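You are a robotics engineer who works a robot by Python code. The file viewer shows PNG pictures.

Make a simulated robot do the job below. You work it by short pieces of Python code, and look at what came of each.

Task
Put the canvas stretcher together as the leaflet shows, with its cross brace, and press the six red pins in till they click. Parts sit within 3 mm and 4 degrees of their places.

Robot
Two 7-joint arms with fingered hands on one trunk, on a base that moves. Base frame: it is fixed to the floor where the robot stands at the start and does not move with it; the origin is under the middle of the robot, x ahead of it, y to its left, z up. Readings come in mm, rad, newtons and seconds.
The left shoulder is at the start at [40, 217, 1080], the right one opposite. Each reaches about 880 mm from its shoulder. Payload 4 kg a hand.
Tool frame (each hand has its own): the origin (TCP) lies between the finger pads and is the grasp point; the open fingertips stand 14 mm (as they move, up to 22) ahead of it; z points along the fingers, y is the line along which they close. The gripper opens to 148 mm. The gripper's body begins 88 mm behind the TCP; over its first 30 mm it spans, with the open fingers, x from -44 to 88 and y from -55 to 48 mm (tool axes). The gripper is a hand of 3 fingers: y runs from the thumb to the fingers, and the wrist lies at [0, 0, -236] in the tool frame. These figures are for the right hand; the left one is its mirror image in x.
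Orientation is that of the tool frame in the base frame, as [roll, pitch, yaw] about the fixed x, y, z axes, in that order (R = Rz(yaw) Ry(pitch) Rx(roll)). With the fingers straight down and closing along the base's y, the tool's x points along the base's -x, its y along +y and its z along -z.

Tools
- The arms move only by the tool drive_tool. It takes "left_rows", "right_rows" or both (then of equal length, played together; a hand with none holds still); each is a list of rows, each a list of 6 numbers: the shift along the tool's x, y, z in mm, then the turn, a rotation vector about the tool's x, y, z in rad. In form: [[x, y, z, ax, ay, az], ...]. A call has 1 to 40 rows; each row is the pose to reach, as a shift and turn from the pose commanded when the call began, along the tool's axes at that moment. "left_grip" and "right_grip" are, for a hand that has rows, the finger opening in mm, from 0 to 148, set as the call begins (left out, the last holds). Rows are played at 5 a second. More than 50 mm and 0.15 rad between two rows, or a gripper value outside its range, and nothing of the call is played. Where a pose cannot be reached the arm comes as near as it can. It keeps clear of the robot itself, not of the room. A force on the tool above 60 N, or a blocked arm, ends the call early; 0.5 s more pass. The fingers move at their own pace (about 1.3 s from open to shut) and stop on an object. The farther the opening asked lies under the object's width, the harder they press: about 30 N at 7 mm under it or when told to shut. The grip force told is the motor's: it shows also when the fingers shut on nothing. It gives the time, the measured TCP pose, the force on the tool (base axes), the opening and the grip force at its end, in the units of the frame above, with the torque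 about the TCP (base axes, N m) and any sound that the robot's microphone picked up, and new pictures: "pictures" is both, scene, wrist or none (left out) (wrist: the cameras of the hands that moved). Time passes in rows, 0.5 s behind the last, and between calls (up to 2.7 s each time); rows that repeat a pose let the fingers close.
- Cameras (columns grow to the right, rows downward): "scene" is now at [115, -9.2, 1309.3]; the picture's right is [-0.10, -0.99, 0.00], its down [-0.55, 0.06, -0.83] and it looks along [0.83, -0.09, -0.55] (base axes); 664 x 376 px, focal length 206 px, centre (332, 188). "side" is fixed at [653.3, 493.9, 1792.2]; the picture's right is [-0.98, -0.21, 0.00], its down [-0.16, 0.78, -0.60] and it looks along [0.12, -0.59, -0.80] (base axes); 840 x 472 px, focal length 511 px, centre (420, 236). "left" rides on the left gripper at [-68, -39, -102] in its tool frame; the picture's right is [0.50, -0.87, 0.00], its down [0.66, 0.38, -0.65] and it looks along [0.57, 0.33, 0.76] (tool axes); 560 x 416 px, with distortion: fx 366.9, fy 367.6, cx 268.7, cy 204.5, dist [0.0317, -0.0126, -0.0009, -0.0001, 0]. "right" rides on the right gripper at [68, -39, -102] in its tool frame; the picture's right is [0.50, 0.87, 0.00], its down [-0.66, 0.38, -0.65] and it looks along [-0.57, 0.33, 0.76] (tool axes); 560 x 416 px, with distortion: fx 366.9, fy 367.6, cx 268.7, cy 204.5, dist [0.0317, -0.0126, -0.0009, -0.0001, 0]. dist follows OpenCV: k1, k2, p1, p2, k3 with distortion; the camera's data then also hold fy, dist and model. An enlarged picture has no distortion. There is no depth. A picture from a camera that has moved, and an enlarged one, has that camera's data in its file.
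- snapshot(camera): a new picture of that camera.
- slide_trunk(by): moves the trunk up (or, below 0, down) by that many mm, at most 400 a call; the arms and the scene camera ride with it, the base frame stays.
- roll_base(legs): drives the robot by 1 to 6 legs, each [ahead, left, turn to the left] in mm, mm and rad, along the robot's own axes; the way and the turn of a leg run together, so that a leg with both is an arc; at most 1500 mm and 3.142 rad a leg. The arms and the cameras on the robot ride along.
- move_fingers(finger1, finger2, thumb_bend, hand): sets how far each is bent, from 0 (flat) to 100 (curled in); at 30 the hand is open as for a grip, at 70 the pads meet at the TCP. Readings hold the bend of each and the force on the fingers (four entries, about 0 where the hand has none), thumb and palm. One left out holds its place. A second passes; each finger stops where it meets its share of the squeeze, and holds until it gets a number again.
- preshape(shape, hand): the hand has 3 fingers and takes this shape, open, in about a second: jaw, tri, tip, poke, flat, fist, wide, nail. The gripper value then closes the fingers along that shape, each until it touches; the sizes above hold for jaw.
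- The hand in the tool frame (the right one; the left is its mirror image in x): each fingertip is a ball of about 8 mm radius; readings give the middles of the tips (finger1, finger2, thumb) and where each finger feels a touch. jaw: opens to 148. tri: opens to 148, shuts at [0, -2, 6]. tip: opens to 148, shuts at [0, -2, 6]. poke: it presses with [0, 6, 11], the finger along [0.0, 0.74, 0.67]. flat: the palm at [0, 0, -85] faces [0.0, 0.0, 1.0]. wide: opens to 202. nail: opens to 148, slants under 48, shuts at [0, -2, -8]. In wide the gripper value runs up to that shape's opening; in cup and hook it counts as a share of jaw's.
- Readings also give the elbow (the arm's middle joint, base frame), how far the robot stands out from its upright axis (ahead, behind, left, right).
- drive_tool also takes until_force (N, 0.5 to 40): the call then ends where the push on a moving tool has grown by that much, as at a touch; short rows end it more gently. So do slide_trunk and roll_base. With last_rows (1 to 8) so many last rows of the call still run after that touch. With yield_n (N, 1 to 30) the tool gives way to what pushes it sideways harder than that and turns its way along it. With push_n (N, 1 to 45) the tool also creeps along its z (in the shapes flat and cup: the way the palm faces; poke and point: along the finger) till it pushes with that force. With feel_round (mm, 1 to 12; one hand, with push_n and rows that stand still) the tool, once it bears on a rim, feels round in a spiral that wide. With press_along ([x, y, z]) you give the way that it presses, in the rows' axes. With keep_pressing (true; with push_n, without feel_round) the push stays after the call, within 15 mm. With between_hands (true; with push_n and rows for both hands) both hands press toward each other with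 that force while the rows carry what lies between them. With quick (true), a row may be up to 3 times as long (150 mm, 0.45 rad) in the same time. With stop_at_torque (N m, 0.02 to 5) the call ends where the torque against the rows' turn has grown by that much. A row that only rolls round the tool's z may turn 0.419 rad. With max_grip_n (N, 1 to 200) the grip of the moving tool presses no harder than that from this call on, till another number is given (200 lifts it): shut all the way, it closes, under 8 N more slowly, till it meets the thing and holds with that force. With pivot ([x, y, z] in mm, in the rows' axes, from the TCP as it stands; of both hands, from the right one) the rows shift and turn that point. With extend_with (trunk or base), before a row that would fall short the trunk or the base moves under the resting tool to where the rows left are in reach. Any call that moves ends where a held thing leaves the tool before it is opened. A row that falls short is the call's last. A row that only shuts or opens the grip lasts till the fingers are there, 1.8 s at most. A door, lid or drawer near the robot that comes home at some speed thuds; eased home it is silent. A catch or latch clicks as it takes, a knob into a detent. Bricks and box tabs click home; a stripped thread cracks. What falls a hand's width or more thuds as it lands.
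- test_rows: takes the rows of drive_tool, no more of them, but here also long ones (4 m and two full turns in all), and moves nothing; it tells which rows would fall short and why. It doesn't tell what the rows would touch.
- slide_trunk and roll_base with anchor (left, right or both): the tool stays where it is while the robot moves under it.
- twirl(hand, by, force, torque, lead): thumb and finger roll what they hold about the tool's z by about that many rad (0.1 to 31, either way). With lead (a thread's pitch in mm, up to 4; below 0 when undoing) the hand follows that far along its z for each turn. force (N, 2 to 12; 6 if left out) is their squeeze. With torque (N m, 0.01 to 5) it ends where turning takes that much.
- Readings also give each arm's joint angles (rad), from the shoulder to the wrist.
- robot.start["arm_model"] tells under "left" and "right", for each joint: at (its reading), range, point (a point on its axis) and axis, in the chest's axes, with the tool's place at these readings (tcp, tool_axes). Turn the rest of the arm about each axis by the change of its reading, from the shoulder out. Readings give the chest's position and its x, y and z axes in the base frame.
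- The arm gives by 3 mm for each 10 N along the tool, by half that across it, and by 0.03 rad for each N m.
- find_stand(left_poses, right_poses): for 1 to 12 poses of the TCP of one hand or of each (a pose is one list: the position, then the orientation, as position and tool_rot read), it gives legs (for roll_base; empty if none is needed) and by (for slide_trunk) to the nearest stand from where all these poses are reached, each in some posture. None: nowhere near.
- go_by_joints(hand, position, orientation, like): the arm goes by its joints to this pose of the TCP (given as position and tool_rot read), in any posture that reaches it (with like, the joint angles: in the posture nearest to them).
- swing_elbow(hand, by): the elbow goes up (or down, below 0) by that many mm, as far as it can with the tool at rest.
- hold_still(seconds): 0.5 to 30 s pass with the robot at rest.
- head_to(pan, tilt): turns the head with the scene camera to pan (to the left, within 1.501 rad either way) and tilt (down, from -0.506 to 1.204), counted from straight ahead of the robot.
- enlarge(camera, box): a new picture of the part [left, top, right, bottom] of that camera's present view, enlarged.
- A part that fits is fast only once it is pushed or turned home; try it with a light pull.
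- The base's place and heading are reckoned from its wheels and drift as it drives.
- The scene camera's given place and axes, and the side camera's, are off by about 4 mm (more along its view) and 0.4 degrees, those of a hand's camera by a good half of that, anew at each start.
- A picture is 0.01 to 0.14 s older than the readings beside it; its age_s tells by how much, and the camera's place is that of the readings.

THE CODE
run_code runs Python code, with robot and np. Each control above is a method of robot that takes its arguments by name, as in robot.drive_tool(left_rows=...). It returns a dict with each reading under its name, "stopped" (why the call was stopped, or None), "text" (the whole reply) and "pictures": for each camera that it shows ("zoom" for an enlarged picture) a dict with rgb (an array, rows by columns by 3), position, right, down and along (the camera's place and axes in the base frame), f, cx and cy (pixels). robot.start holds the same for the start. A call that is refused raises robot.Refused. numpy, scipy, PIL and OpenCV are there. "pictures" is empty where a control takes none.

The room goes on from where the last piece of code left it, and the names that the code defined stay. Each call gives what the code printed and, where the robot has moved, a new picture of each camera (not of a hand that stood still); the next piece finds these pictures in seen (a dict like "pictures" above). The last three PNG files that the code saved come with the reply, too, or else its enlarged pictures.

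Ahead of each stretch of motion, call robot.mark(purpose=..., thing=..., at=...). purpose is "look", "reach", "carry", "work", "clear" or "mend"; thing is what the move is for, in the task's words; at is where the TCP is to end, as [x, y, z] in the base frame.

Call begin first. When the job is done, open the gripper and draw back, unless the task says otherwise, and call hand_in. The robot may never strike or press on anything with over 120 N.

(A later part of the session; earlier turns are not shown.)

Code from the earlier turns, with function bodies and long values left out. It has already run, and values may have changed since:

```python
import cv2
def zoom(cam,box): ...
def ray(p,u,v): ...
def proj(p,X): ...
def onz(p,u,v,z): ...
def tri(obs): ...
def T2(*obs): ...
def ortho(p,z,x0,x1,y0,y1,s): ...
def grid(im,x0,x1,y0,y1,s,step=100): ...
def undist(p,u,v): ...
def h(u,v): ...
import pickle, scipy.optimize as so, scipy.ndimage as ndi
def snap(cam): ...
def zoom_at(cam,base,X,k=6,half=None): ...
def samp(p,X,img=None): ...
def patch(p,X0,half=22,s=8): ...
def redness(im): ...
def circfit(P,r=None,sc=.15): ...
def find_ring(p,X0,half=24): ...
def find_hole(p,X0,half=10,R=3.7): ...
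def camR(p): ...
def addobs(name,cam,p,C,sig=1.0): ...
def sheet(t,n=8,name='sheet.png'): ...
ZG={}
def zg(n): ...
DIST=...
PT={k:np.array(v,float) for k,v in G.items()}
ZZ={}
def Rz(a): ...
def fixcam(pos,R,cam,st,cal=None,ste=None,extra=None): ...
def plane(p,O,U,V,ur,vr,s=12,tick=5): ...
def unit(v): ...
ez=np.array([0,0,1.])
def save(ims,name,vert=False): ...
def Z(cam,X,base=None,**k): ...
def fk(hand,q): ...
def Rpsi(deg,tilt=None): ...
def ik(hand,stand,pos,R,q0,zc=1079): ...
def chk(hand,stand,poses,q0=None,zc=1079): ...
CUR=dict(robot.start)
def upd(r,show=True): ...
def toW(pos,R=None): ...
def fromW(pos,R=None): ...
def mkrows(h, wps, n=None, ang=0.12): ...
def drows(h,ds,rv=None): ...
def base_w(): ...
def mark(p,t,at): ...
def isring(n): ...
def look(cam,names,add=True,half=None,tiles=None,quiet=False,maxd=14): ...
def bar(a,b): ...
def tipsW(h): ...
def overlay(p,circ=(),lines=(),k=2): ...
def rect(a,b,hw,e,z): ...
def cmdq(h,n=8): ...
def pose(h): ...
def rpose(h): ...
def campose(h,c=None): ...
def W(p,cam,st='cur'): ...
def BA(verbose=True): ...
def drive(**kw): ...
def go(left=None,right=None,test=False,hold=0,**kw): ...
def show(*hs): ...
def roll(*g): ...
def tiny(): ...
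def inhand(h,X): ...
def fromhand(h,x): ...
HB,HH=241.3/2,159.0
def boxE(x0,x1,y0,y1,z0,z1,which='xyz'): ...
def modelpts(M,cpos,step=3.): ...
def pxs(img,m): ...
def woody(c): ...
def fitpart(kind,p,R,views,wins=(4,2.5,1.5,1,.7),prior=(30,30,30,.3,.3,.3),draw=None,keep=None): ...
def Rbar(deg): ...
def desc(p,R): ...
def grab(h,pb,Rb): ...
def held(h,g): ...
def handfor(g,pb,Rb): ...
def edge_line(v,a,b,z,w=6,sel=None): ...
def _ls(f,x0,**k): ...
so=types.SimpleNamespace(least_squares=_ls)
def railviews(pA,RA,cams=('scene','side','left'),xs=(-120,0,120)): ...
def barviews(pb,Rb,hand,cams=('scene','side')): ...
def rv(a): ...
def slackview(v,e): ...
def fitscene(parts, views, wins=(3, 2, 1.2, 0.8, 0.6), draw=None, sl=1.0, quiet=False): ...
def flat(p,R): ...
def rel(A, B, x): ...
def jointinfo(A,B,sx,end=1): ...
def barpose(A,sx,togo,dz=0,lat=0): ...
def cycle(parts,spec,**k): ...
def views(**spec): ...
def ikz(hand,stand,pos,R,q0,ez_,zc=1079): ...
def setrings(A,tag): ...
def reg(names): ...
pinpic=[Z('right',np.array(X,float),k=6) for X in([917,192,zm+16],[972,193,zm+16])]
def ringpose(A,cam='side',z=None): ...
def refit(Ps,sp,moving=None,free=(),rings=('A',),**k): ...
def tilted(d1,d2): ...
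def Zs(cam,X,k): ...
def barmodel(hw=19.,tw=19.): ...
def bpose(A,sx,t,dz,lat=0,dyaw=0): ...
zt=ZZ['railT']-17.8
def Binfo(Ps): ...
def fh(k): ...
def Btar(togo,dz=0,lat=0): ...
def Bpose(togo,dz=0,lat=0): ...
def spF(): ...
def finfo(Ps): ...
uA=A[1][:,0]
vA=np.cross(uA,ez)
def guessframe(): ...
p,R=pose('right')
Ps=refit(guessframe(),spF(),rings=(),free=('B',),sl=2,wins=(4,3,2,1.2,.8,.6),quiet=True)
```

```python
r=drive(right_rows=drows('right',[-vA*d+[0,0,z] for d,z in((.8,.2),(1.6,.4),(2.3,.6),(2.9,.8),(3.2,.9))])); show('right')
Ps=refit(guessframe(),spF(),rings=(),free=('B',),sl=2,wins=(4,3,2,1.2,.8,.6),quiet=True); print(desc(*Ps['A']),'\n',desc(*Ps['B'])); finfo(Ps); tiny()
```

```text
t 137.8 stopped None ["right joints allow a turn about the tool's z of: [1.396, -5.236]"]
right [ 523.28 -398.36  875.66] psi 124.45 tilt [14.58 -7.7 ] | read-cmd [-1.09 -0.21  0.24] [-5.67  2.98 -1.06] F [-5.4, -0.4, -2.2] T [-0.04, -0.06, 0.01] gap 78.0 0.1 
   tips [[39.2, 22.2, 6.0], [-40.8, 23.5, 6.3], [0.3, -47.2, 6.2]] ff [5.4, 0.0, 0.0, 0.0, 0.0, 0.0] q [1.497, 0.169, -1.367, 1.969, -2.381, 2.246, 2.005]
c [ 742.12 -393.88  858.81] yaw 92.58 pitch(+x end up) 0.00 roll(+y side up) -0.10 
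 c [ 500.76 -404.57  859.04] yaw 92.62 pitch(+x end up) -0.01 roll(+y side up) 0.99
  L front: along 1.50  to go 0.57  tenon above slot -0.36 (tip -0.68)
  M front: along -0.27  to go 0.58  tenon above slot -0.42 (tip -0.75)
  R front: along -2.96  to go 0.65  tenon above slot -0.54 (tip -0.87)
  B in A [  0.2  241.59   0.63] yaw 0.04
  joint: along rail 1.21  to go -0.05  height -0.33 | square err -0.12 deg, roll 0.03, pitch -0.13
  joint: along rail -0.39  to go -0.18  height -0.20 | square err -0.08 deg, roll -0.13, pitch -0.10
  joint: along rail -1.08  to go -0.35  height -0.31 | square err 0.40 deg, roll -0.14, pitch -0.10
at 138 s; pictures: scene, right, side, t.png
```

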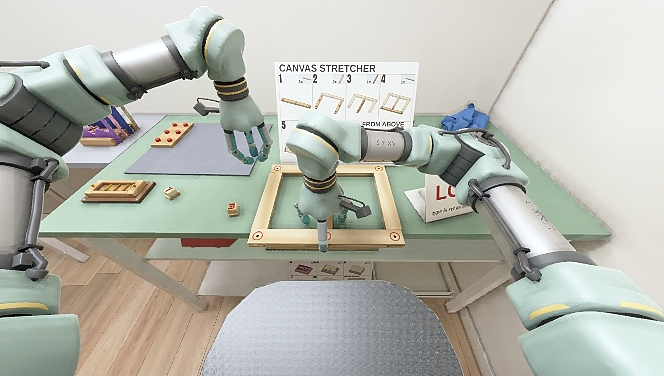

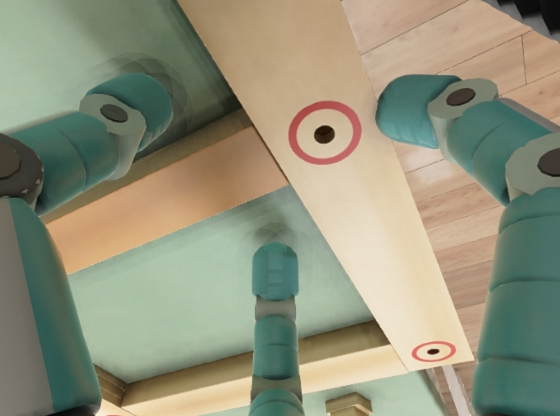

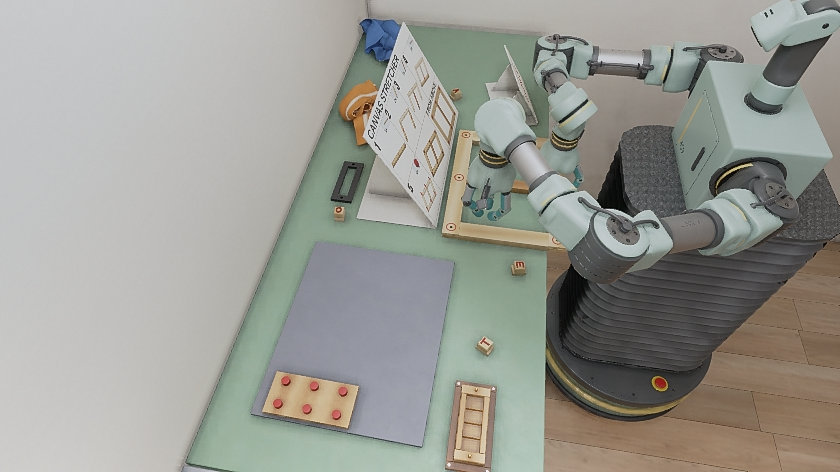

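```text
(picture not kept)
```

```python
A=flat(*Ps['A']); uA=A[1][:,0]; vA=np.cross(uA,ez); aA=np.degrees(np.arctan2(uA[1],uA[0]))
p,R=pose('right')
cL=Ps['L'][0]+8*vA; cR=Ps['R'][0]+2*vA
tL=cL+(19+8+4.5-24)*uA; tR=cR-(19+8+4.5-24)*uA; tL[2]=tR[2]=zt+17.3
mark('clear','second rail',p+[-8,0,50])
go(right=[(p-7*vA+[0,0,2],R,4),(p-10*vA+[0,0,38],R,16)],right_grip=96)
mark('reach','side bars',tR)
up=np.array([0,0,33.])
go(left=[(tL+[10,0,65],Rpsi(aA+118),20),(tL+up,Rpsi(aA+120),12)],right=[(tR+[-45,55,62],Rpsi(215),30),(tR+[-6,6,48],Rpsi(aA+172),25),(tR+up,Rpsi(aA+180),14)],left_grip=80,right_grip=80); show()
spS=dict(left=[(0,1)],right=[(0,1)],scene=[(A[0]-240*vA+130*uA,6),(A[0]-240*vA-130*uA,6),(A[0]-120*vA,2.8)],side=[(A[0]-120*vA,2.6)])
Ps=refit(guessframe(),spS,rings=(),sl=2,wins=(4,3,2,1.2,.8,.6)); finfo(Ps)
for h_,k in(('left','L'),('right','R')): print(h_,[rel(Ps[k],(t+fitscene.slack[h_][:3],np.eye(3)),[0,0,0]) for t in tipsW(h_)])
tiny()
```

```text
t 139.6 stopped None ["right joints allow a turn about the tool's z of: [1.396, -5.236]"]
t 144.8 stopped None ["left joints allow a turn about the tool's z of: [4.014, -2.443]", "right joints allow a turn about the tool's z of: [4.538, -2.094]"]
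left [ 622.13 -231.17  899.98] psi 212.58 tilt [-0.  0.] | read-cmd [-0.26 -1.73  1.72] [-0.72  8.55 -0.07] F [0.3, -0.3, 0.2] T [0.02, 0.05, -0.02] gap 79.5 0.3 
   tips [[-40.3, 23.9, 6.2], [40.9, 23.8, 6.2], [0.2, -47.6, 6.7]] ff [0.0, 0.0, 0.0, 0.0, 0.0, 0.0] q [1.686, 0.674, -1.525, 1.805, -2.142, 2.047, 0.972]
right [ 631.59 -567.46  899.98] psi 272.58 tilt [-0. -0.] | read-cmd [-0.36  0.84  0.82] [-2.63  0.89 -6.28] F [0.1, -1.0, 0.1] T [0.02, 0.0, 0.02] gap 80.0 0.1 
   tips [[41.3, 24.1, 5.9], [-40.8, 24.5, 5.9], [0.1, -47.3, 5.9]] ff [0.1, 0.0, 0.0, 0.0, 0.0, 0.0] q [1.833, 0.606, -1.735, 1.826, -1.943, 1.82, -0.937]
numpy/lib/_polynomial_impl.py:674: RuntimeWarning: invalid value encountered in divide
  lhs /= scale
inl 1.00 {('left', 'A'): 268, ('left', 'B'): 230, ('left', 'L'): 140, ('left', 'M'): 172, ('left', 'R'): 51, ('right', 'B'): 136, ('right', 'R'): 66, ('scene', 'B'): 1054, ('scene', 'L'): 246, ('scene', 'M'): 91, ('scene', 'R'): 259, ('scene', 'A'): 349, ('side', 'A'): 321, ('side', 'B'): 283, ('side', 'L'): 158, ('side', 'M'): 76, ('side', 'R'): 89}
  slack left [ 0.6  -0.89 -1.79  2.59  7.01 -2.92]
  slack right [-1.23  0.39  1.54  4.94  2.27 -4.44]
  slack scene [ 0.33  0.34 -0.43  0.67 -0.01  0.62]
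  slack side [-0.17 -0.22 -0.32  0.19  0.1   0.  ]
  A c [ 741.87 -393.87  858.81] yaw 92.57 pitch(+x end up) -0.00 roll(+y side up) -0.13
  B c [ 500.29 -404.51  858.67] yaw 92.65 pitch(+x end up) 0.01 roll(+y side up) 0.04
  L c [ 613.93 -238.9   858.56] yaw 2.53 pitch(+x end up) 0.00 roll(+y side up) -0.14
  M c [ 621.24 -399.48  858.61] yaw 2.56 pitch(+x end up) -0.00 roll(+y side up) -0.02
  R c [ 629.22 -559.99  858.37] yaw 2.95 pitch(+x end up) -0.01 roll(+y side up) -0.11
  L front: along 1.45  to go 0.56  tenon above slot -0.15 (tip -0.16)
  M front: along -0.38  to go 0.45  tenon above slot -0.05 (tip -0.06)
  R front: along -2.91  to go 1.02  tenon above slot -0.26 (tip -0.27)
  B in A [  0.19 241.82   0.43] yaw 0.08
  joint: along rail 1.46  to go 0.27  height -0.23 | square err -0.04 deg, roll -0.14, pitch -0.13
  joint: along rail -0.22  to go 0.16  height -0.20 | square err -0.01 deg, roll -0.02, pitch -0.14
  joint: along rail -1.09  to go -0.61  height -0.48 | square err 0.38 deg, roll -0.10, pitch -0.15
left [array([-31.78,  29.27,  33.51]), array([  8.98, -40.96,  33.33]), array([50.39, 30.03, 33.  ])]
right [array([ 41.9 , -31.57,  37.21]), array([-40.2 , -31.44,  37.19]), array([ 1.17, 40.09, 37.33])]
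at 145 s; pictures: scene, right, left, side, t.png
```

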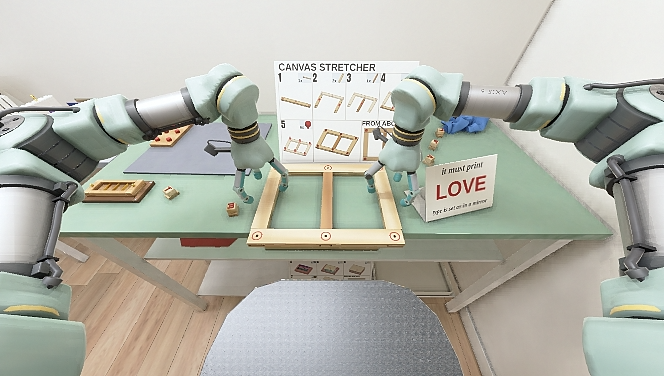

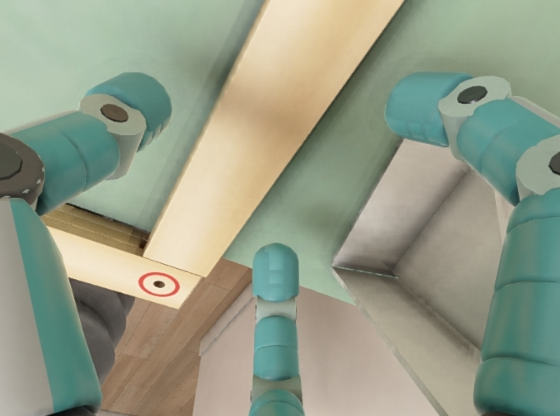

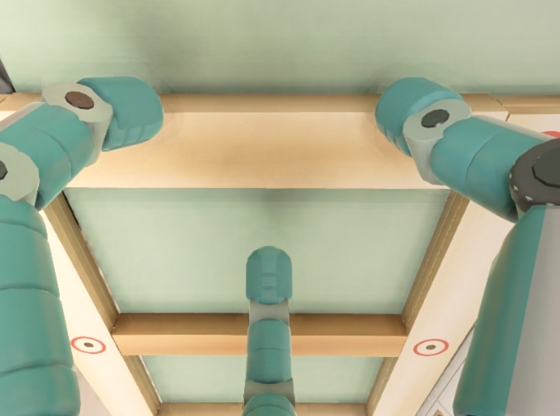

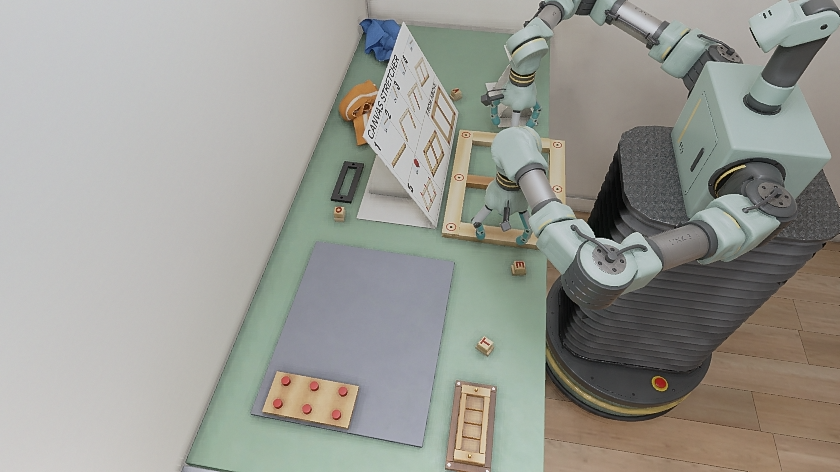

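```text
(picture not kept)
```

```python
pl,Rl=pose('left'); pr_,Rr_=pose('right'); dl=pl.copy(); dl[2]=zt+17.8; dr=pr_.copy(); dr[2]=zt+17.3
mark('work','side bars',dr+8*uA)
go(left=[(dl+1.0*uA,Rl,10),(dl-2.5*uA,Rl,2),(dl-6.0*uA,Rl,1.2)],right=[(dr,Rr_,10),(dr+4.2*uA,Rr_,2),(dr+8.3*uA,Rr_,1.4)]); show()
LATF={'L':0,'M':0,'R':0}
def guessframe():
    out={}
    for k in'AB':
        out[k]=Ps[k]; P=[];X=[]
        for cam in('scene','side'):
            b=W(snap(cam),cam)
            for x in(HH,0,-HH):
                if x in X: continue
                X0=Ps[k][0]+Ps[k][1]@[x,0,8.9]; r=find_ring(W(zoom_at(cam,b,X0),cam),X0,half=18)
                if r is not None and abs(r[1]-10.66)<.3 and r[2]<.12: P.append(r[0]);X.append(x)
        if len(X)>=2:
            kk=np.polyfit(X,np.array(P),1); out[k]=(kk[1]-[0,0,8.9],Rz(np.arctan2(kk[0,1],kk[0,0])))
    for k,sx in(('L',HH),('M',0),('R',-HH)):
        a_=out['A'][0]+out['A'][1][:,0]*sx; b_=out['B'][0]+out['B'][1][:,0]*(sx+LATF[k]); d=a_-b_
        out[k]=((a_+b_)/2,Rz(np.arctan2(d[1],d[0])))
    return out
Ps=refit(guessframe(),spS,rings=(),sl=2); finfo(Ps); tiny()
```

```text
t 147.3 stopped None ["left joints allow a turn about the tool's z of: [4.189, -2.443]", "right joints allow a turn about the tool's z of: [4.363, -2.094]"]
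left [ 622.4  -237.16  867.48] psi 212.58 tilt [-0.  0.] | read-cmd [-0.14 -0.34  1.82] [-0.72  8.55 -0.07] F [-0.4, 0.3, 0.5] T [0.01, 0.0, 0.03] gap 79.9 0.1 
   tips [[-42.6, 24.5, 5.9], [40.9, 23.8, 6.2], [0.2, -47.6, 6.7]] ff [0.2, 0.1, 0.0, 0.0, 0.1, 0.0] q [1.59, 0.665, -1.499, 1.822, -2.21, 2.025, 1.004]
right [ 631.21 -559.17  866.98] psi 272.58 tilt [-0. -0.] | read-cmd [-0.78 -1.15 -0.18] [-2.63  0.89 -6.28] F [-0.5, -0.1, -0.1] T [0.0, 0.0, 0.01] gap 80.3 0.0 
   tips [[41.5, 24.0, 5.7], [-42.1, 24.5, 4.4], [0.1, -47.3, 5.9]] ff [0.3, 0.5, 0.0, 0.0, 0.1, 0.0] q [1.744, 0.593, -1.724, 1.838, -2.007, 1.787, -0.888]
inl 1.00 {('left', 'A'): 118, ('left', 'B'): 72, ('left', 'L'): 116, ('left', 'M'): 172, ('right', 'B'): 106, ('right', 'R'): 110, ('scene', 'B'): 1031, ('scene', 'L'): 233, ('scene', 'M'): 90, ('scene', 'R'): 227, ('scene', 'A'): 327, ('side', 'A'): 321, ('side', 'B'): 297, ('side', 'L'): 112, ('side', 'M'): 93, ('side', 'R'): 111}
  slack left [ 0.24 -0.58 -1.01  3.42  7.55 -3.35]
  slack right [-1.45 -0.49  0.49  7.85  4.53 -6.59]
  slack scene [ 0.42  0.4  -0.52  0.55  0.02  0.55]
  slack side [-0.11 -0.14 -0.2   0.19  0.05  0.04]
  A c [ 742.03 -393.84  858.76] yaw 92.57 pitch(+x end up) -0.00 roll(+y side up) -0.13
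  B c [ 500.4  -404.46  858.62] yaw 92.65 pitch(+x end up) 0.01 roll(+y side up) -0.01
  L c [ 614.02 -239.79  858.58] yaw 2.29 pitch(+x end up) 0.01 roll(+y side up) -0.09
  M c [ 621.28 -399.5   858.58] yaw 2.55 pitch(+x end up) -0.02 roll(+y side up) -0.06
  R c [ 628.33 -557.56  858.48] yaw 2.54 pitch(+x end up) -0.01 roll(+y side up) -0.17
  L front: along 1.00  to go 0.53  tenon above slot -0.09 (tip -0.08)
  M front: along -0.43  to go 0.39  tenon above slot 0.01 (tip 0.02)
  R front: along 0.38  to go 0.11  tenon above slot -0.10 (tip -0.09)
  B in A [  0.23 241.87   0.43] yaw 0.08
  joint: along rail 0.05  to go 0.37  height -0.15 | square err -0.28 deg, roll -0.09, pitch -0.13
  joint: along rail -0.28  to go 0.28  height -0.23 | square err -0.02 deg, roll -0.06, pitch -0.16
  joint: along rail 0.48  to go 0.33  height -0.31 | square err -0.03 deg, roll -0.16, pitch -0.14
at 147 s; pictures: scene, right, left, side, t.png
```

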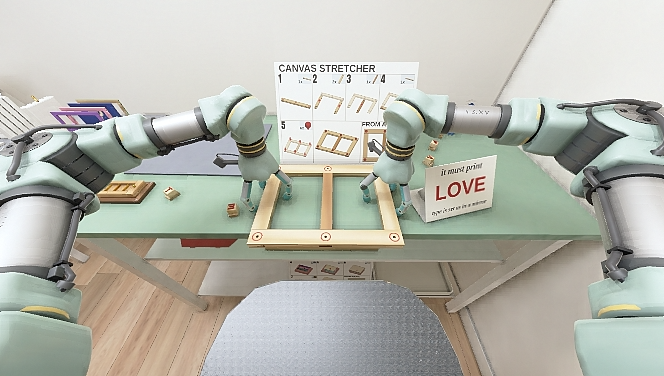

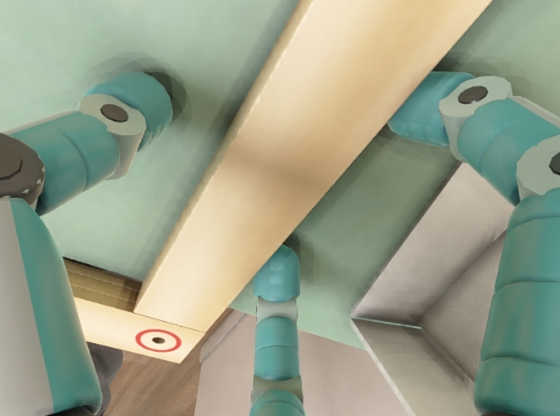

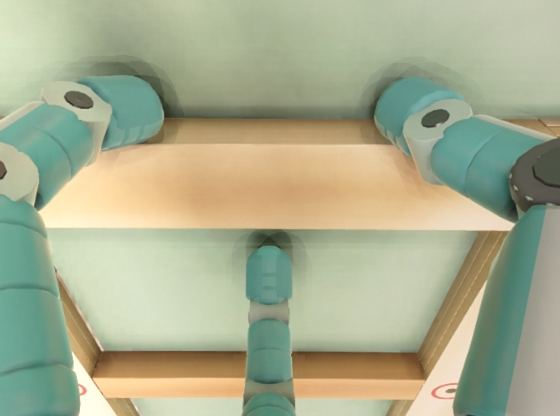

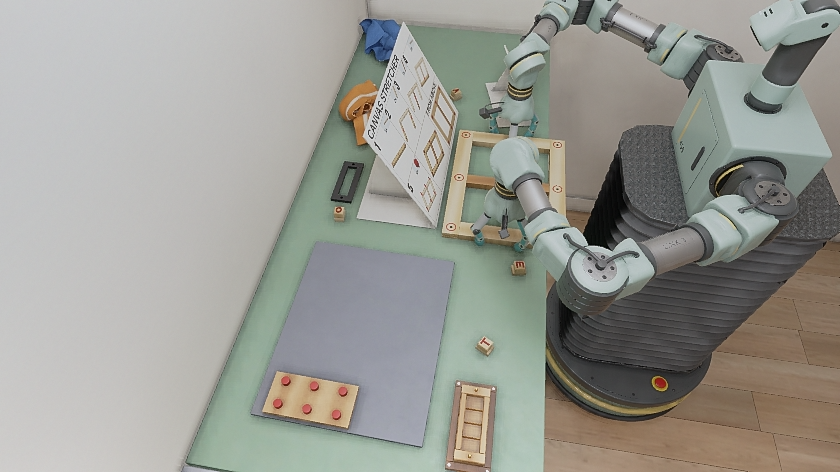

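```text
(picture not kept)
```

```python
pl,Rl=pose('left')
go(left=[(pl-2.0*uA,Rz(np.radians(1.0))@Rl,1)]); show()
Ps=refit(guessframe(),spS,rings=(),sl=2,quiet=True); finfo(Ps); tiny()
```

```text
t 148.2 stopped None ["left joints allow a turn about the tool's z of: [4.189, -2.443]"]
left [ 622.49 -239.16  867.48] psi 213.58 tilt [-0.  0.] | read-cmd [-0.64  0.16  1.22] [ 1.06  0.21 -2.54] F [0.2, 1.1, -0.2] T [0.03, 0.03, -0.01] gap 79.9 0.0 
   tips [[-42.6, 24.5, 5.9], [40.9, 23.8, 6.2], [0.2, -47.6, 6.7]] ff [0.7, 0.1, 0.0, 0.1, 0.2, 0.0] q [1.587, 0.663, -1.496, 1.827, -2.217, 2.025, 1.023]
right [ 631.21 -559.17  866.98] psi 272.58 tilt [-0. -0.] | read-cmd [-0.88 -1.25  0.02] [-2.67  1.89 -6.28] F [-0.5, -1.5, -0.4] T [0.01, 0.0, 0.03] gap 79.9 0.0 
   tips [[41.5, 24.0, 5.7], [-41.8, 23.7, 5.3], [0.1, -47.3, 5.9]] ff [0.2, 1.2, 0.0, 0.0, 0.0, 0.0] q [1.744, 0.593, -1.724, 1.838, -2.005, 1.787, -0.89]
  L front: along -0.35  to go 0.44  tenon above slot -0.08 (tip -0.07)
  M front: along -0.42  to go 0.34  tenon above slot -0.02 (tip -0.01)
  R front: along 0.37  to go 0.11  tenon above slot -0.10 (tip -0.09)
  B in A [  0.34 241.83   0.41] yaw 0.08
  joint: along rail -0.04  to go 0.42  height -0.16 | square err -0.01 deg, roll -0.08, pitch -0.13
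  joint: along rail -0.26  to go 0.29  height -0.22 | square err -0.04 deg, roll -0.07, pitch -0.15
  joint: along rail 0.54  to go 0.30  height -0.29 | square err -0.04 deg, roll -0.15, pitch -0.13
at 148 s; pictures: scene, side, t.png
```

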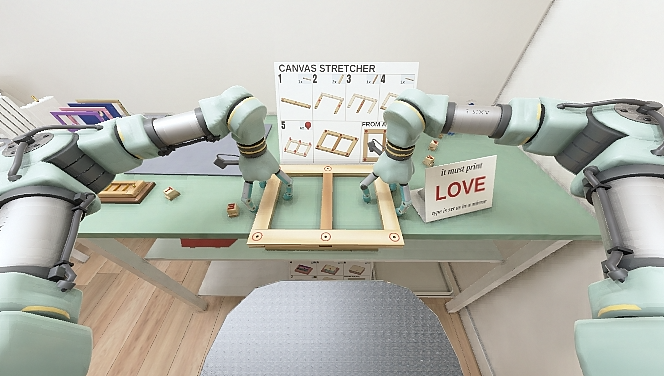

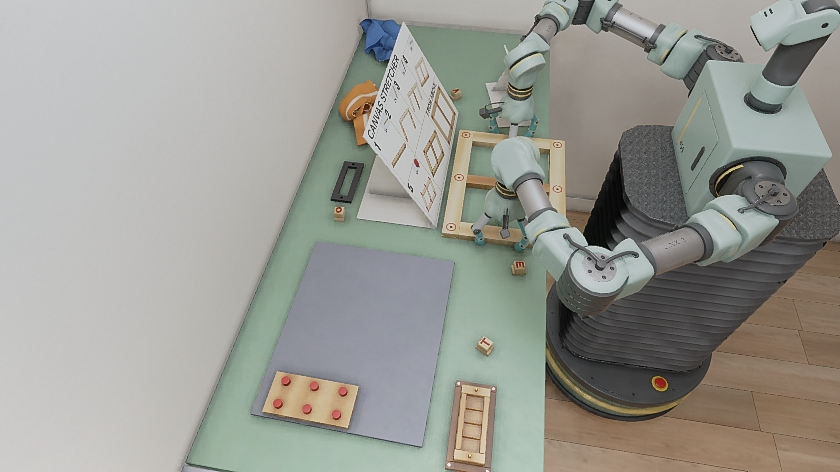

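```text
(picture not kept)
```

```python
pl,Rl=pose('left'); pr_,Rr_=pose('right'); bx,by,bh=base_w()
mark('clear','side bars',[690,-215,965])
go(left=[(pl+4*uA+[0,0,2],Rl,3),(pl+5*uA+[0,0,35],Rl,14),([660,-240,965],Rpsi(205),14)],
   right=[(pr_-4*uA+[0,0,2],Rr_,3),(pr_-4*uA+[0,0,45],Rr_,16),([590,-560,1000],Rpsi(255),36),([500,-640,1050],Rpsi(225),36)]); show()
PIN=dict(r=8.,h=10.,c=1.2,rs=3.1,L=15.,tip=3.,rt=1.5)
def sdf_pin(q,P,shank=False):
    rho=np.hypot(q[...,0],q[...,1]); z=q[...,2]   # origin: underside of head
    a=rho-(P['r']-P['c']); b=z-(P['h']-P['c'])
    d=np.maximum(np.hypot(np.maximum(a,0),np.maximum(b,0))+np.minimum(np.maximum(a,b),0)-P['c'],-z)
    if shank:
        rr=np.minimum(P['rs'],P['rt']+(z+P['L'])*(P['rs']-P['rt'])/P['tip'])
        d=np.minimum(d,np.maximum(np.maximum(rho-rr,-z-P['L']),z))
    return d
def redmask(im):
    im=im.astype(np.float32); return ndi.gaussian_filter((im[...,0]-np.maximum(im[...,1],im[...,2]))/(im[...,0]+12),.7)
def pinrays(v,X,thr=.33,rad=16,avoid=True):
    rm=redmask(v['rgb']); m=(rm>thr).astype(np.uint8); u=proj(v,X); sc=v['f']/((X-v['position'])@v['along'])
    cs,_=cv2.findContours(m,cv2.RETR_EXTERNAL,cv2.CHAIN_APPROX_NONE); cs=[c[:,0] for c in cs if len(c)>12]
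    cs=[c for c in cs if np.linalg.norm(c.mean(0)-u)<rad*sc]
    if not cs: return np.zeros((0,3))
    C=np.vstack(cs).astype(float); gy,gx=np.gradient(ndi.gaussian_filter(m.astype(float),2)); nn=-np.stack([gx[C[:,1].astype(int),C[:,0].astype(int)],gy[C[:,1].astype(int),C[:,0].astype(int)]],1); nn/=np.linalg.norm(nn,axis=1)[:,None]+1e-9
    C=C+.5+.5*nn; o=pxs(v['rgb'].astype(np.float32),(C+nn*max(4,.8*sc))[:,None])[:,0]
    ok=~np.isnan(o).any(1)
    if avoid: ok&=woody(o)
    C=C[ok][::max(1,ok.sum()//120)]
    d=v['along']+v['right']*((C[:,:1]-v['cx'])/v['f'])+v['down']*((C[:,1:]-v['cy'])/v['f'])
    return d/np.linalg.norm(d,axis=1)[:,None]
def silres(v,D,X,P,R=np.eye(3),shank=False):
    t=(X+R[:,2]*(0 if shank else 5)-v['position'])@D.T; ts=t[:,None]+np.linspace(-18,18,181)[None]
    return sdf_pin((v['position']+ts[...,None]*D[:,None]-X)@R,P,shank).min(1)
zm=ZZ['railM']-17.8
PG=[np.array([x+3,y-1,zm+10]) for x,y in[(860,235),(862,191),(916,235),(917,192),(971,236),(972,193)]]
bs=snap('side'); bc=snap('scene'); PV=[[Z('side',X,bs),Z('scene',X,bc)] for X in PG]
RD=[[pinrays(v,X+[0,0,5]) for v in vs_] for vs_,X in zip(PV,PG)]; print([[len(d) for d in r_] for r_ in RD])
hp=[(pinpic[0],3),(pinpic[1],5)]; HD=[pinrays(v,PG[i]+[0,0,5]) for v,i in hp]
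def f(x):
    P=dict(PIN,r=x[0],h=x[1],c=x[2]); X=[np.array([*x[4+2*i:6+2*i],x[3]]) for i in range(6)]
    r=[silres(v,D,X[i],P) for i in range(6) for v,D in zip(PV[i],RD[i]) if len(D)]
    r+=[2*silres(v,D,X[i]+x[16:19],P) for (v,i),D in zip(hp,HD)]
    return np.concatenate(r+[x[16:19]/5])
s=so.least_squares(f,[8,10,1.2,zm+10]+[c for X in PG for c in X[:2]]+[0,0,0],loss='soft_l1',f_scale=.15,diff_step=1e-5,x_scale=1.)
print(s.x,np.median(abs(s.fun)),'holder top above mat',s.x[3]-zm)
PIN.update(r=s.x[0],h=s.x[1],c=s.x[2]); PG=[np.array([*s.x[4+2*i:6+2*i],s.x[3]]) for i in range(6)]; tiny()
```

```text
t 152.1 stopped None ["left joints allow a turn about the tool's z of: [3.665, -2.793]", "right joints allow a turn about the tool's z of: [3.491, -2.793]"]
left [ 660. -240.  965.] psi 205.00 tilt [-0.  0.] | read-cmd [-1.15  1.52 -0.4 ] [-0.67  1.44  1.23] F [-0.5, -0.1, -0.8] T [-0.04, -0.04, 0.02] gap 79.9 0.0 
   tips [[-41.1, 25.0, 5.8], [40.9, 23.8, 6.2], [0.2, -47.6, 6.7]] ff [0.0, 0.0, 0.0, 0.0, 0.1, 0.0] q [1.812, 0.579, -1.546, 1.58, -2.105, 2.136, 0.67]
right [ 500. -640. 1050.] psi 225.00 tilt [ 0. -0.] | read-cmd [-0.64  0.88 -1.  ] [-5.37 -1.7  -0.84] F [0.1, 0.1, -0.9] T [0.01, -0.03, -0.02] gap 79.6 0.1 
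   tips [[41.5, 24.0, 5.7], [-40.7, 24.5, 4.6], [0.1, -47.3, 5.9]] ff [0.1, 0.0, 0.0, 0.0, 0.1, 0.0] q [2.133, 0.867, -1.508, 2.15, -1.778, 2.213, -0.164]
[[167, 60], [161, 87], [164, 57], [162, 83], [165, 47], [160, 60]]
[  7.91   9.97   1.28 868.87 862.64 232.8  863.62 189.76 917.73 234.08 918.68 190.94 972.68 235.37 973.68 192.46   0.12   0.17   0.17] 0.08319710293341176 holder top above mat 11.212478566869436
at 152 s; pictures: scene, right, left, side, t.png
```

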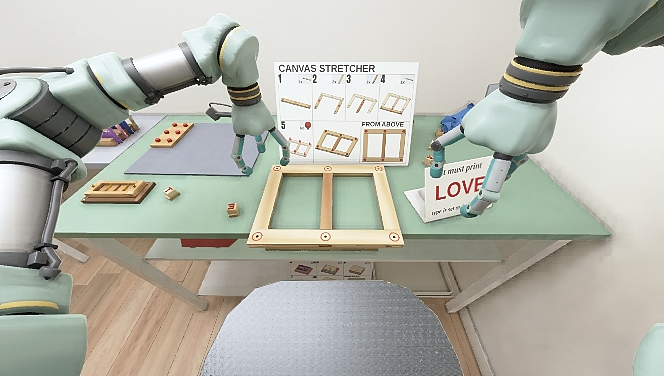

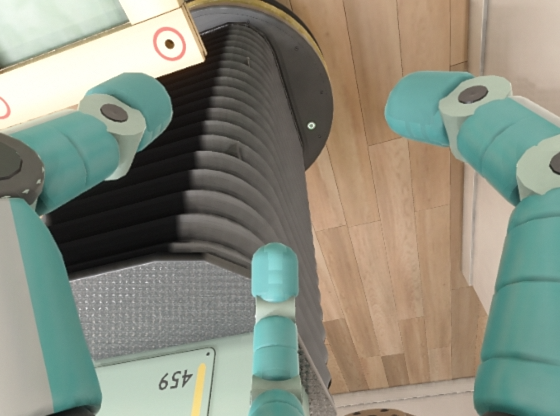

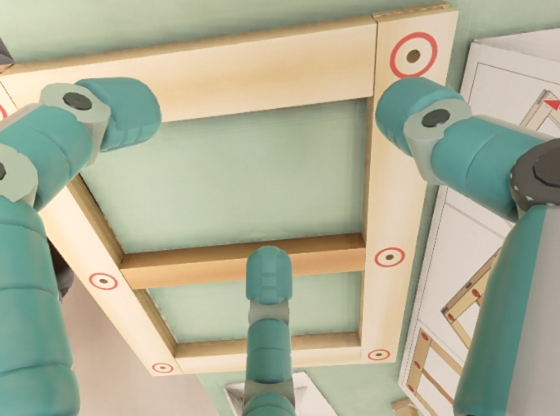

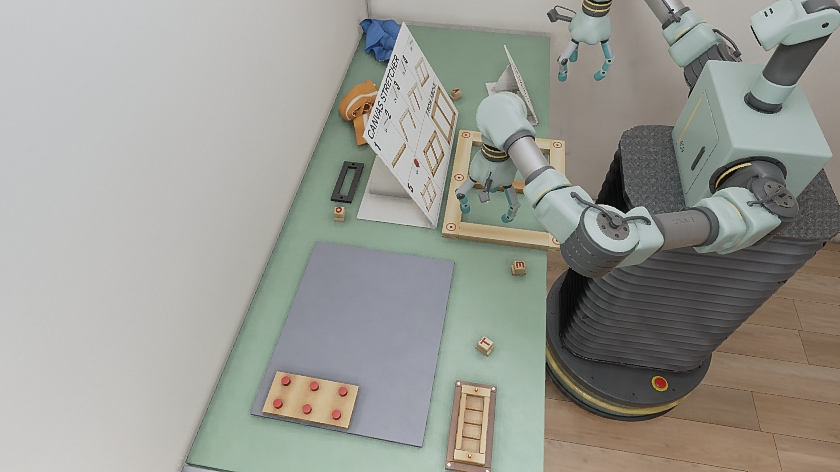

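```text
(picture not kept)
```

```python
spW=dict(left=[(0,1)],scene=[(A[0]-240*vA+130*uA,6),(A[0]-240*vA-130*uA,6),(A[0]+100*uA,6),(A[0]-100*uA,6),(A[0]-120*vA,2.8)],side=[(A[0]-120*vA,2.6)])
Ps=refit(guessframe(),spW,rings=(),sl=2,quiet=True); finfo(Ps)
def setr(P,pre,tag):
    ns=[]
    for s_,x in(('l',HH),('m',0),('r',-HH)):
        n=f'{pre}_{s_}{tag}'; PT[n]=P[0]+P[1]@[x,0,8.9]; ns.append(n); ZG[n]='railT' if pre=='rA' else 'railB'+tag
    DIST.extend([(ns[0],ns[1],'h'),(ns[1],ns[2],'h')]); return ns
RN=setr(Ps['A'],'rA','4')+setr(Ps['B'],'rB','4')
for c_ in('scene','side','left','right'): print(c_,list(look(c_,RN,quiet=True)))
BA(); print({n:PT[n] for n in RN})
PS=(194,-52,-55)
q=chk('left',PS,[([638,-382,965],150),([800,50,960],200),([973,235,915],210),([973,235,885],210),([863,190,885],210),([735,-235,890],235),([742,-394,890],235),([493,-246,890],200),([500,-404,890],200),([508,-563,890],200)],CUR['left_joint angles'])
q=chk('left',(165,-480,0),[([700,-400,950],230),([749,-553,890],235)],CUR['left_joint angles']); tiny()
```

```text
L front: along -0.32  to go -0.29  tenon above slot -0.10 (tip -0.10)
  M front: along -0.41  to go 0.62  tenon above slot -0.04 (tip -0.04)
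  R front: along 0.36  to go 1.20  tenon above slot -0.16 (tip -0.16)
  B in A [  0.28 241.75   0.05] yaw 0.06
  joint: along rail -0.19  to go 0.99  height -0.25 | square err -0.04 deg, roll -0.18, pitch -0.06
  joint: along rail -0.40  to go -0.07  height -0.20 | square err -0.07 deg, roll -0.05, pitch -0.05
  joint: along rail 0.39  to go -0.81  height -0.41 | square err -0.06 deg, roll -0.21, pitch -0.06
scene ['rA_l4', 'rA_m4', 'rA_r4', 'rB_l4', 'rB_m4', 'rB_r4']
side ['rA_l4', 'rA_m4', 'rA_r4', 'rB_l4', 'rB_r4']
left ['rA_l4', 'rA_m4', 'rA_r4', 'rB_m4', 'rB_r4']
right ['rB_r4']
cost 25.1 n 183 outl [] stand 4 [-9.45  6.55 -2.32]
scene [ 0.44 -1.78 -0.84  2.48 -1.29 -1.03] +- [0.67 1.13 1.11 0.54 1.19 0.86]
side [ 1.9  -0.66 -0.92  2.87 -3.35  1.  ] +- [1.14 1.16 1.76 0.43 1.13 1.41]
left [-0.03 -0.44 -0.3   1.09 -3.   -0.17] +- [0.71 1.05 1.22 2.   2.17 2.18]
right [-2.76  0.25  0.32 -1.08 -1.6  -0.82] +- [0.56 0.97 1.13 1.21 1.58 1.45]
{'railB4': (868.6, 1.4), 'railM': (876.8, 1.4), 'railT': (868.8, 1.4), 'tenM': (870.3, 1.4), 'tenT': (862.4, 1.4)} {'h': 158.92, 'b': 241.22}
right slack [-0.37 -0.1   0.05 -0.19  0.84  0.35] read-cmd [-0.64  0.87 -1.  ]
left slack [-0.22  0.38 -0.88  0.68  1.69 -0.45] read-cmd [-1.15  1.52 -0.4 ]
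{'rA_l4': array([ 735.06, -234.41,  868.83]), 'rA_m4': array([ 742.44, -393.17,  868.83]), 'rA_r4': array([ 749.81, -551.91,  868.83]), 'rB_l4': array([ 493.56, -245.22,  868.64]), 'rB_m4': array([ 501.01, -403.96,  868.64]), 'rB_r4': array([ 508.53, -562.71,  868.64])}
left (194, -52, -55) [638, -382, 965] 150 err 0.0 1.90 0.57 -1.72 1.57 -1.94 1.97 0.78 elbow [ 711.84 -113.26 1181.67]
left (194, -52, -55) [800, 50, 960] 200 err 0.0 0.90 1.85 -0.70 1.93 -2.06 2.12 0.75 elbow [ 656.76  285.34 1149.52]
left (194, -52, -55) [973, 235, 915] 210 err 0.0 0.28 1.79 -0.52 0.82 -1.86 1.88 0.04 elbow [ 693.67  239.31 1148.28]
left (194, -52, -55) [973, 235, 885] 210 err 0.0 0.24 1.79 -0.63 0.84 -1.69 1.73 0.11 elbow [ 694.72  238.83 1145.01]
left (194, -52, -55) [863, 190, 885] 210 err 0.0 0.66 2.07 -1.10 1.61 -1.59 1.44 0.64 elbow [ 620.32  298.23 1206.9 ]
left (194, -52, -55) [735, -235, 890] 235 err 0.0 -0.79 2.33 0.53 1.85 -1.49 1.26 2.23 elbow [ 719.83   16.2  1247.01]
left (194, -52, -55) [742, -394, 890] 235 err 19.9 -1.13 2.55 0.91 1.40 -1.54 1.41 2.14 elbow [ 714.34  -94.62 1198.65]
left (194, -52, -55) [493, -246, 890] 200 err 0.0 -1.10 2.55 1.18 2.38 -1.79 1.45 2.57 elbow [ 708.74  -92.46 1214.92]
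left (194, -52, -55) [500, -404, 890] 200 err 69.2 -1.13 2.55 1.15 2.03 -1.67 1.21 2.31 elbow [ 711.45  -95.73 1204.98]
left (194, -52, -55) [508, -563, 890] 200 err 165.2 -1.13 2.55 1.09 1.86 -1.58 0.87 2.26 elbow [ 712.19  -95.59 1203.25]
left (165, -480, 0) [700, -400, 950] 230 err 0.0 1.84 0.35 -1.68 1.45 -1.94 1.94 1.34 elbow [ 546.44 -167.   1172.85]
left (165, -480, 0) [749, -553, 890] 235 err 0.0 1.71 -0.15 -1.73 0.79 -1.94 1.88 1.29 elbow [ 558.86 -348.34 1125.94]
at 152 s; pictures: t.png
```

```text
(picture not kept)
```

```python
PS=(203,-70,-50)
q=chk('left',PS,[([638,-382,965],150),([735,-235,890],235),([742,-394,890],235),([493,-246,890],200),([500,-404,890],200),([508,-563,890],200)],CUR['left_joint angles'])
def fitpins(idx,cams=('side','scene'),zfree=True):
    out={}; B_={c:snap(c) for c in cams}
    for i in idx:
        V=[Z(c,PG[i],B_[c]) for c in cams]; D=[pinrays(v,PG[i]+[0,0,5]) for v in V]
        if sum(len(d) for d in D)<20: continue
        s=so.least_squares(lambda x:np.concatenate([silres(v,d,PG[i]+x,PIN) for v,d in zip(V,D) if len(d)]+[[x[2]/(3 if zfree else .01)]]),np.zeros(3)+1e-3,loss='soft_l1',f_scale=.15,diff_step=1e-2)
        out[i]=PG[i]+s.x
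    return out
o=fitpins(range(6)); zh=np.mean([v[2] for v in o.values()]); PG=[np.array([*o[i][:2],zh]) for i in range(6)]; print(PG); zt=ZZ['railT']-17.8
mark('reach','pin',PG[1]+[0,0,16])
r=upd(robot.preshape(shape='tri',hand='left'))
r=roll(PS); reg(RN)
for c_ in('scene','left'): print(c_,list(look(c_,RN,quiet=True)))
BA(False); show('left'); print(base_w()); tiny()
```

```text
left (203, -70, -50) [638, -382, 965] 150 err 0.0 1.89 0.49 -1.70 1.57 -1.92 1.95 0.78 elbow [ 711.82 -113.09 1184.19]
left (203, -70, -50) [735, -235, 890] 235 err 0.0 1.77 0.96 -1.71 1.86 -2.07 1.91 2.11 elbow [ 758.66   43.35 1122.85]
left (203, -70, -50) [742, -394, 890] 235 err 0.0 1.74 0.51 -1.76 1.27 -1.98 1.85 1.99 elbow [ 723.17 -115.37 1133.22]
left (203, -70, -50) [493, -246, 890] 200 err 0.0 1.68 0.56 -1.52 2.39 -2.04 1.92 2.43 elbow [ 731.57 -100.77 1118.96]
left (203, -70, -50) [500, -404, 890] 200 err 0.0 1.75 0.27 -1.66 1.78 -1.97 1.80 2.15 elbow [ 676.33 -187.93 1142.05]
left (203, -70, -50) [508, -563, 890] 200 err 0.0 1.71 -0.16 -1.73 0.83 -1.93 1.87 1.60 elbow [ 555.26 -287.67 1127.9 ]
[array([861.9 , 233.34, 870.22]), array([862.95, 190.32, 870.22]), array([916.9 , 234.69, 870.22]), array([917.93, 191.72, 870.22]), array([971.8 , 236.03, 870.22]), array([972.88, 193.06, 870.22])]
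t 153.0 stopped None []
t 156.3 stopped None []
base [212.9, -68.9, -0.897] chest [218.1, -70.8, 1077.1]
coarse [-12.63  -0.91  19.4 ] 6
reg 5 [-12.67  -0.97  19.54] {} 6
scene ['rA_l4', 'rA_m4', 'rA_r4', 'rB_l4', 'rB_m4', 'rB_r4']
left ['rB_m4', 'rB_r4']
cost 25.7 n 191 outl [] stand 5 [-12.48  -0.85  19.53]
left slack [ 0.14  0.06 -0.27  0.14 -0.75 -0.3 ] read-cmd [-0.97  0.    0.59]
left [ 670.5  -362.93  965.01] psi 151.78 tilt [-0.51  1.14] | read-cmd [-0.97 -0.02  0.59] [0.49 0.42 0.8 ] F [0.0, -0.2, -0.3] T [0.0, -0.01, -0.02] gap 148.3 0.0 
   tips [[-70.8, 41.5, 6.3], [71.1, 40.0, 5.9], [-0.3, -82.1, 6.4]] ff [0.1, 0.0, 0.0, 0.1, 0.0, 0.1] q [1.812, 0.579, -1.546, 1.581, -2.105, 2.136, 0.67]
(np.float64(200.4182389638848), np.float64(-69.75375291801606), np.float64(-0.8774729545686076))
at 156 s; pictures: scene, right, left, side, t.png
```

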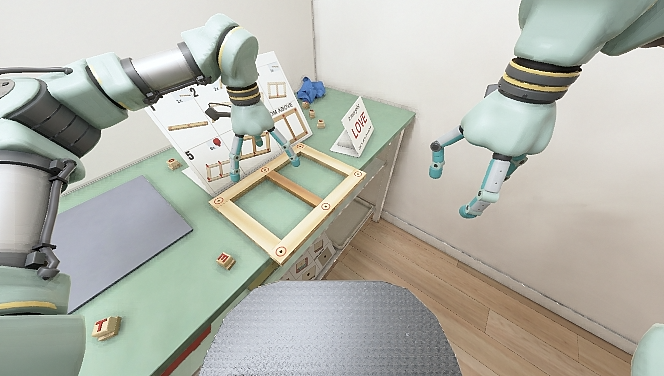

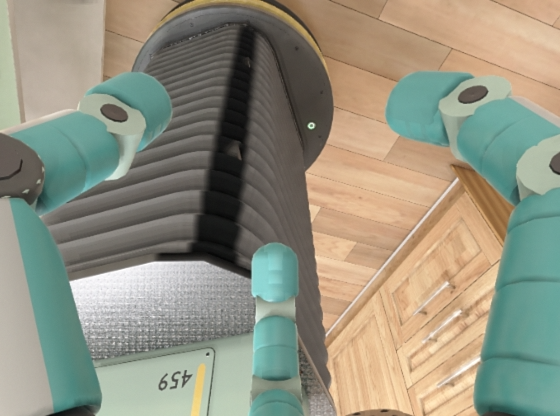

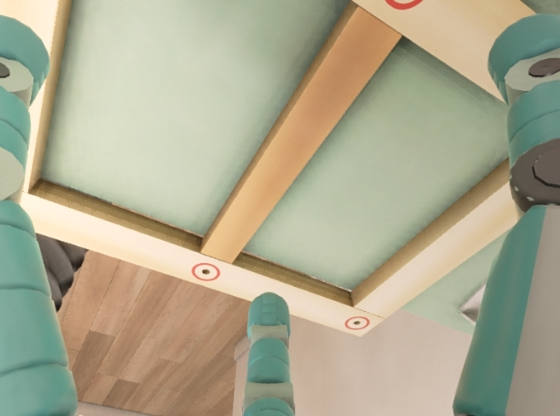

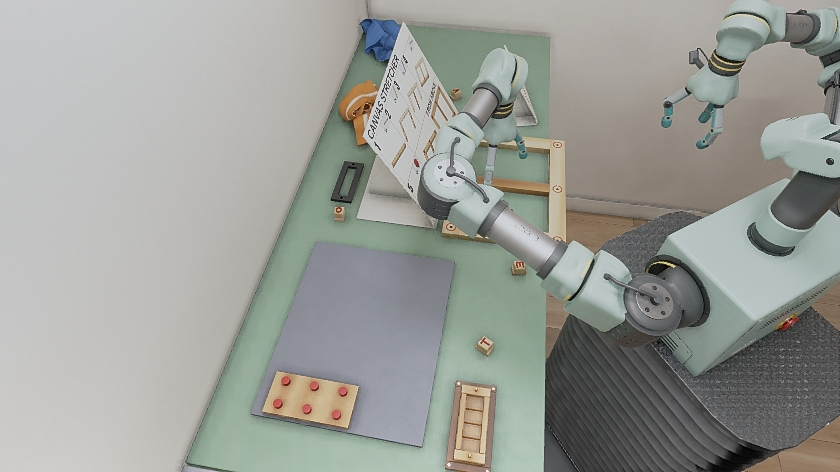

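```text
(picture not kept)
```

```python
import inspect
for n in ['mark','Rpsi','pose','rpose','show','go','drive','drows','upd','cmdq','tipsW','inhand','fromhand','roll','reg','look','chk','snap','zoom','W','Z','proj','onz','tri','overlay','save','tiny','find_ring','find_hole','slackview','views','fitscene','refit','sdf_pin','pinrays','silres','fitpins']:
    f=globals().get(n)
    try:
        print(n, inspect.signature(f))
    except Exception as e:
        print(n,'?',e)
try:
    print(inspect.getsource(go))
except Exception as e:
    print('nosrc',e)
print(PIN, PG)
show('left'); show('right')
```

```text
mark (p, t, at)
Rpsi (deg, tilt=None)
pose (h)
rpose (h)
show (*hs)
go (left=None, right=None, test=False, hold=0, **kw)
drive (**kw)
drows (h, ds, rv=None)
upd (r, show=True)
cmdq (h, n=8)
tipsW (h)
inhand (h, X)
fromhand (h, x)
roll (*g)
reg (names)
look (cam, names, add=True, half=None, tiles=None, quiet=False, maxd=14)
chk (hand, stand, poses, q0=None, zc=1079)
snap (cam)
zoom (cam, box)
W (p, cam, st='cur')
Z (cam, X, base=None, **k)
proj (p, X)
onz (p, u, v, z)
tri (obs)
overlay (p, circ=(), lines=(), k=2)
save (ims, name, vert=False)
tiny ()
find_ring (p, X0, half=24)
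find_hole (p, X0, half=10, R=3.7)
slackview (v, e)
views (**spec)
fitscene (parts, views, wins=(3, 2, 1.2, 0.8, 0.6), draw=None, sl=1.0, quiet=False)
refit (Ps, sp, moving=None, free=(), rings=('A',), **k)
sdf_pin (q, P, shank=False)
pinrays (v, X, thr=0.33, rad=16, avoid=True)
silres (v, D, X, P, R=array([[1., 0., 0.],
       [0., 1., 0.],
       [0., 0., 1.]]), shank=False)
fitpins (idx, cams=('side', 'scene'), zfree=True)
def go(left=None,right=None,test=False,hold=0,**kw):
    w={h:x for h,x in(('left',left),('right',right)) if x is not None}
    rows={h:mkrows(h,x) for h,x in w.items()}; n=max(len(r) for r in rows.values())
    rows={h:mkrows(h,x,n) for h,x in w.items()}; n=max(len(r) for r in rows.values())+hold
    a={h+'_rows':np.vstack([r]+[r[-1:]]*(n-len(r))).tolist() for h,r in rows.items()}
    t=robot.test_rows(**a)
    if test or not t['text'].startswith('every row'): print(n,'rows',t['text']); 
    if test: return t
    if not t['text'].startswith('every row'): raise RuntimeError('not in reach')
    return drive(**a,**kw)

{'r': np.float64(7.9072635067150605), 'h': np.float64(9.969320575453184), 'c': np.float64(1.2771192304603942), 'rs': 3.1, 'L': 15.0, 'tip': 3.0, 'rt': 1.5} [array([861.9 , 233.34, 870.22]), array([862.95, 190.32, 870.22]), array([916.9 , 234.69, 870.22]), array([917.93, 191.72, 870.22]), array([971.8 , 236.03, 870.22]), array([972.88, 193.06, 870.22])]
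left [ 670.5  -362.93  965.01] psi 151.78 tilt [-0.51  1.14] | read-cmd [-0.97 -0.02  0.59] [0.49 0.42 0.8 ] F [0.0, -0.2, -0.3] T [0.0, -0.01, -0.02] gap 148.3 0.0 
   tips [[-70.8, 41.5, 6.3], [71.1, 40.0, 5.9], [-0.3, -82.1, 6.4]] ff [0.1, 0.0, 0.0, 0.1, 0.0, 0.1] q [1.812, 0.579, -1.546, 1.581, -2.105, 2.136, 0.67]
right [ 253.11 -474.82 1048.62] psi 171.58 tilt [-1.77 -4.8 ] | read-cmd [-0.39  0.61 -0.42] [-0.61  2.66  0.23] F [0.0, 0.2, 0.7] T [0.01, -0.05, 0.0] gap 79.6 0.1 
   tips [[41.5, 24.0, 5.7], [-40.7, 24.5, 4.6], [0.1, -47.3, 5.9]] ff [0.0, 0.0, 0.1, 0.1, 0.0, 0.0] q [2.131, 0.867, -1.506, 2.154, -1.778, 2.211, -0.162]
at 156 s; pictures: none, as the robot has not moved
```

```python
ps=snap('side'); pc=snap('scene'); pl=snap('left')
save([ps['rgb']],'a.png'); save([pc['rgb']],'b.png'); save([pl['rgb']],'c.png')
```

```text
at 156 s; pictures: a.png, b.png, c.png
```

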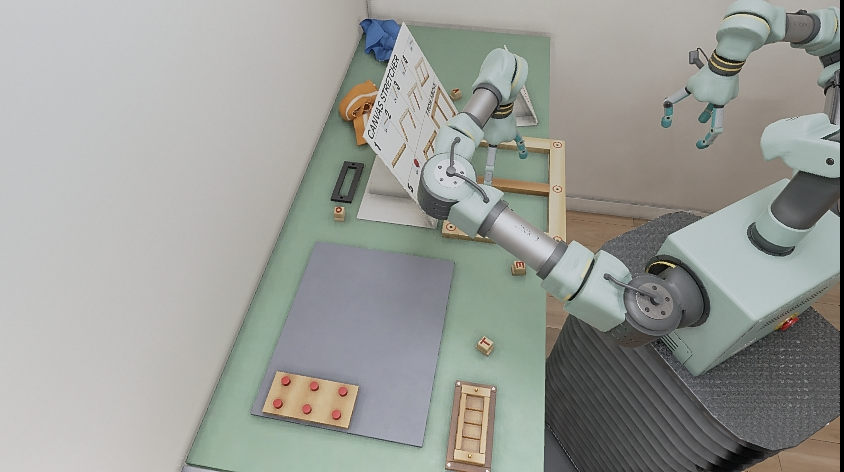

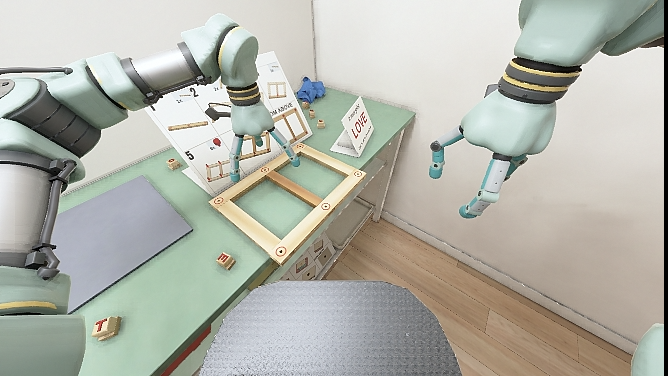

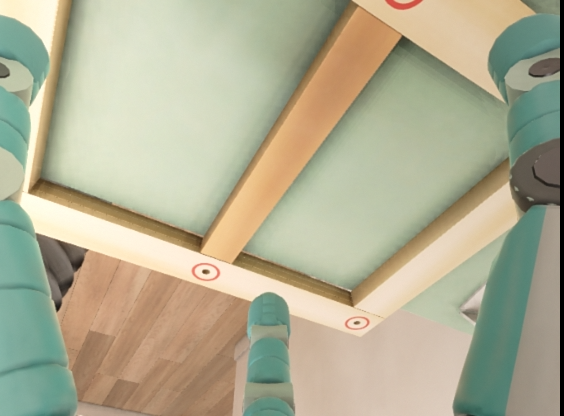

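```python
v=Z('side',np.mean(PG,0),k=6)
save([v['rgb']],'a.png')
print(fitpins(range(6),cams=('side',),zfree=False))
print(base_w())
for psi in (210,240,270):
    go(left=[((690,-200,1010),Rpsi(152+(psi-152)*.3),45),((800,60,1000),Rpsi(152+(psi-152)*.8),45),((863,190,940),Rpsi(psi),40)],test=True)
```

```text
{0: array([861.89, 233.27, 870.22]), 1: array([862.93, 190.26, 870.22]), 2: array([916.87, 234.63, 870.22]), 3: array([917.9 , 191.65, 870.22]), 4: array([971.76, 235.96, 870.22]), 5: array([972.81, 193.04, 870.22])}
(np.float64(200.4182389638848), np.float64(-69.75375291801606), np.float64(-0.8774729545686076))
16 rows left hand would fall short: row 11, 12, 13, 14, 15, 16 (row 11: joint 1, 6 at its end (1 is at the shoulder); short by 38.0 mm and 0.052 rad; another posture of the arm reaches the last pose; with extend_with the robot looks for a place from which the rows are in reach)
left fingertips at the last pose, as now bent (base frame): [[810.0, 220.0, 933.0], [878.0, 96.0, 933.0], [952.0, 218.0, 933.0]]
16 rows left hand would fall short: row 11, 12, 13, 14, 15, 16 (row 11: joint 6 at its end (1 is at the shoulder); short by 39.0 mm and 0.087 rad; another posture of the arm reaches the last pose; with extend_with the robot looks for a place from which the rows are in reach)
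left fingertips at the last pose, as now bent (base frame): [[798.0, 179.0, 933.0], [920.0, 106.0, 933.0], [922.0, 248.0, 933.0]]
19 rows left hand would fall short: row 14, 15, 16, 17, 18, 19 (row 14: joint 1, 6 at its end (1 is at the shoulder); short by 32.0 mm and 0.105 rad; another posture of the arm reaches the last pose; with extend_with the robot looks for a place from which the rows are in reach)
left fingertips at the last pose, as now bent (base frame): [[808.0, 138.0, 933.0], [950.0, 136.0, 933.0], [881.0, 260.0, 933.0]]
at 156 s; pictures: scene, side, a.png
```

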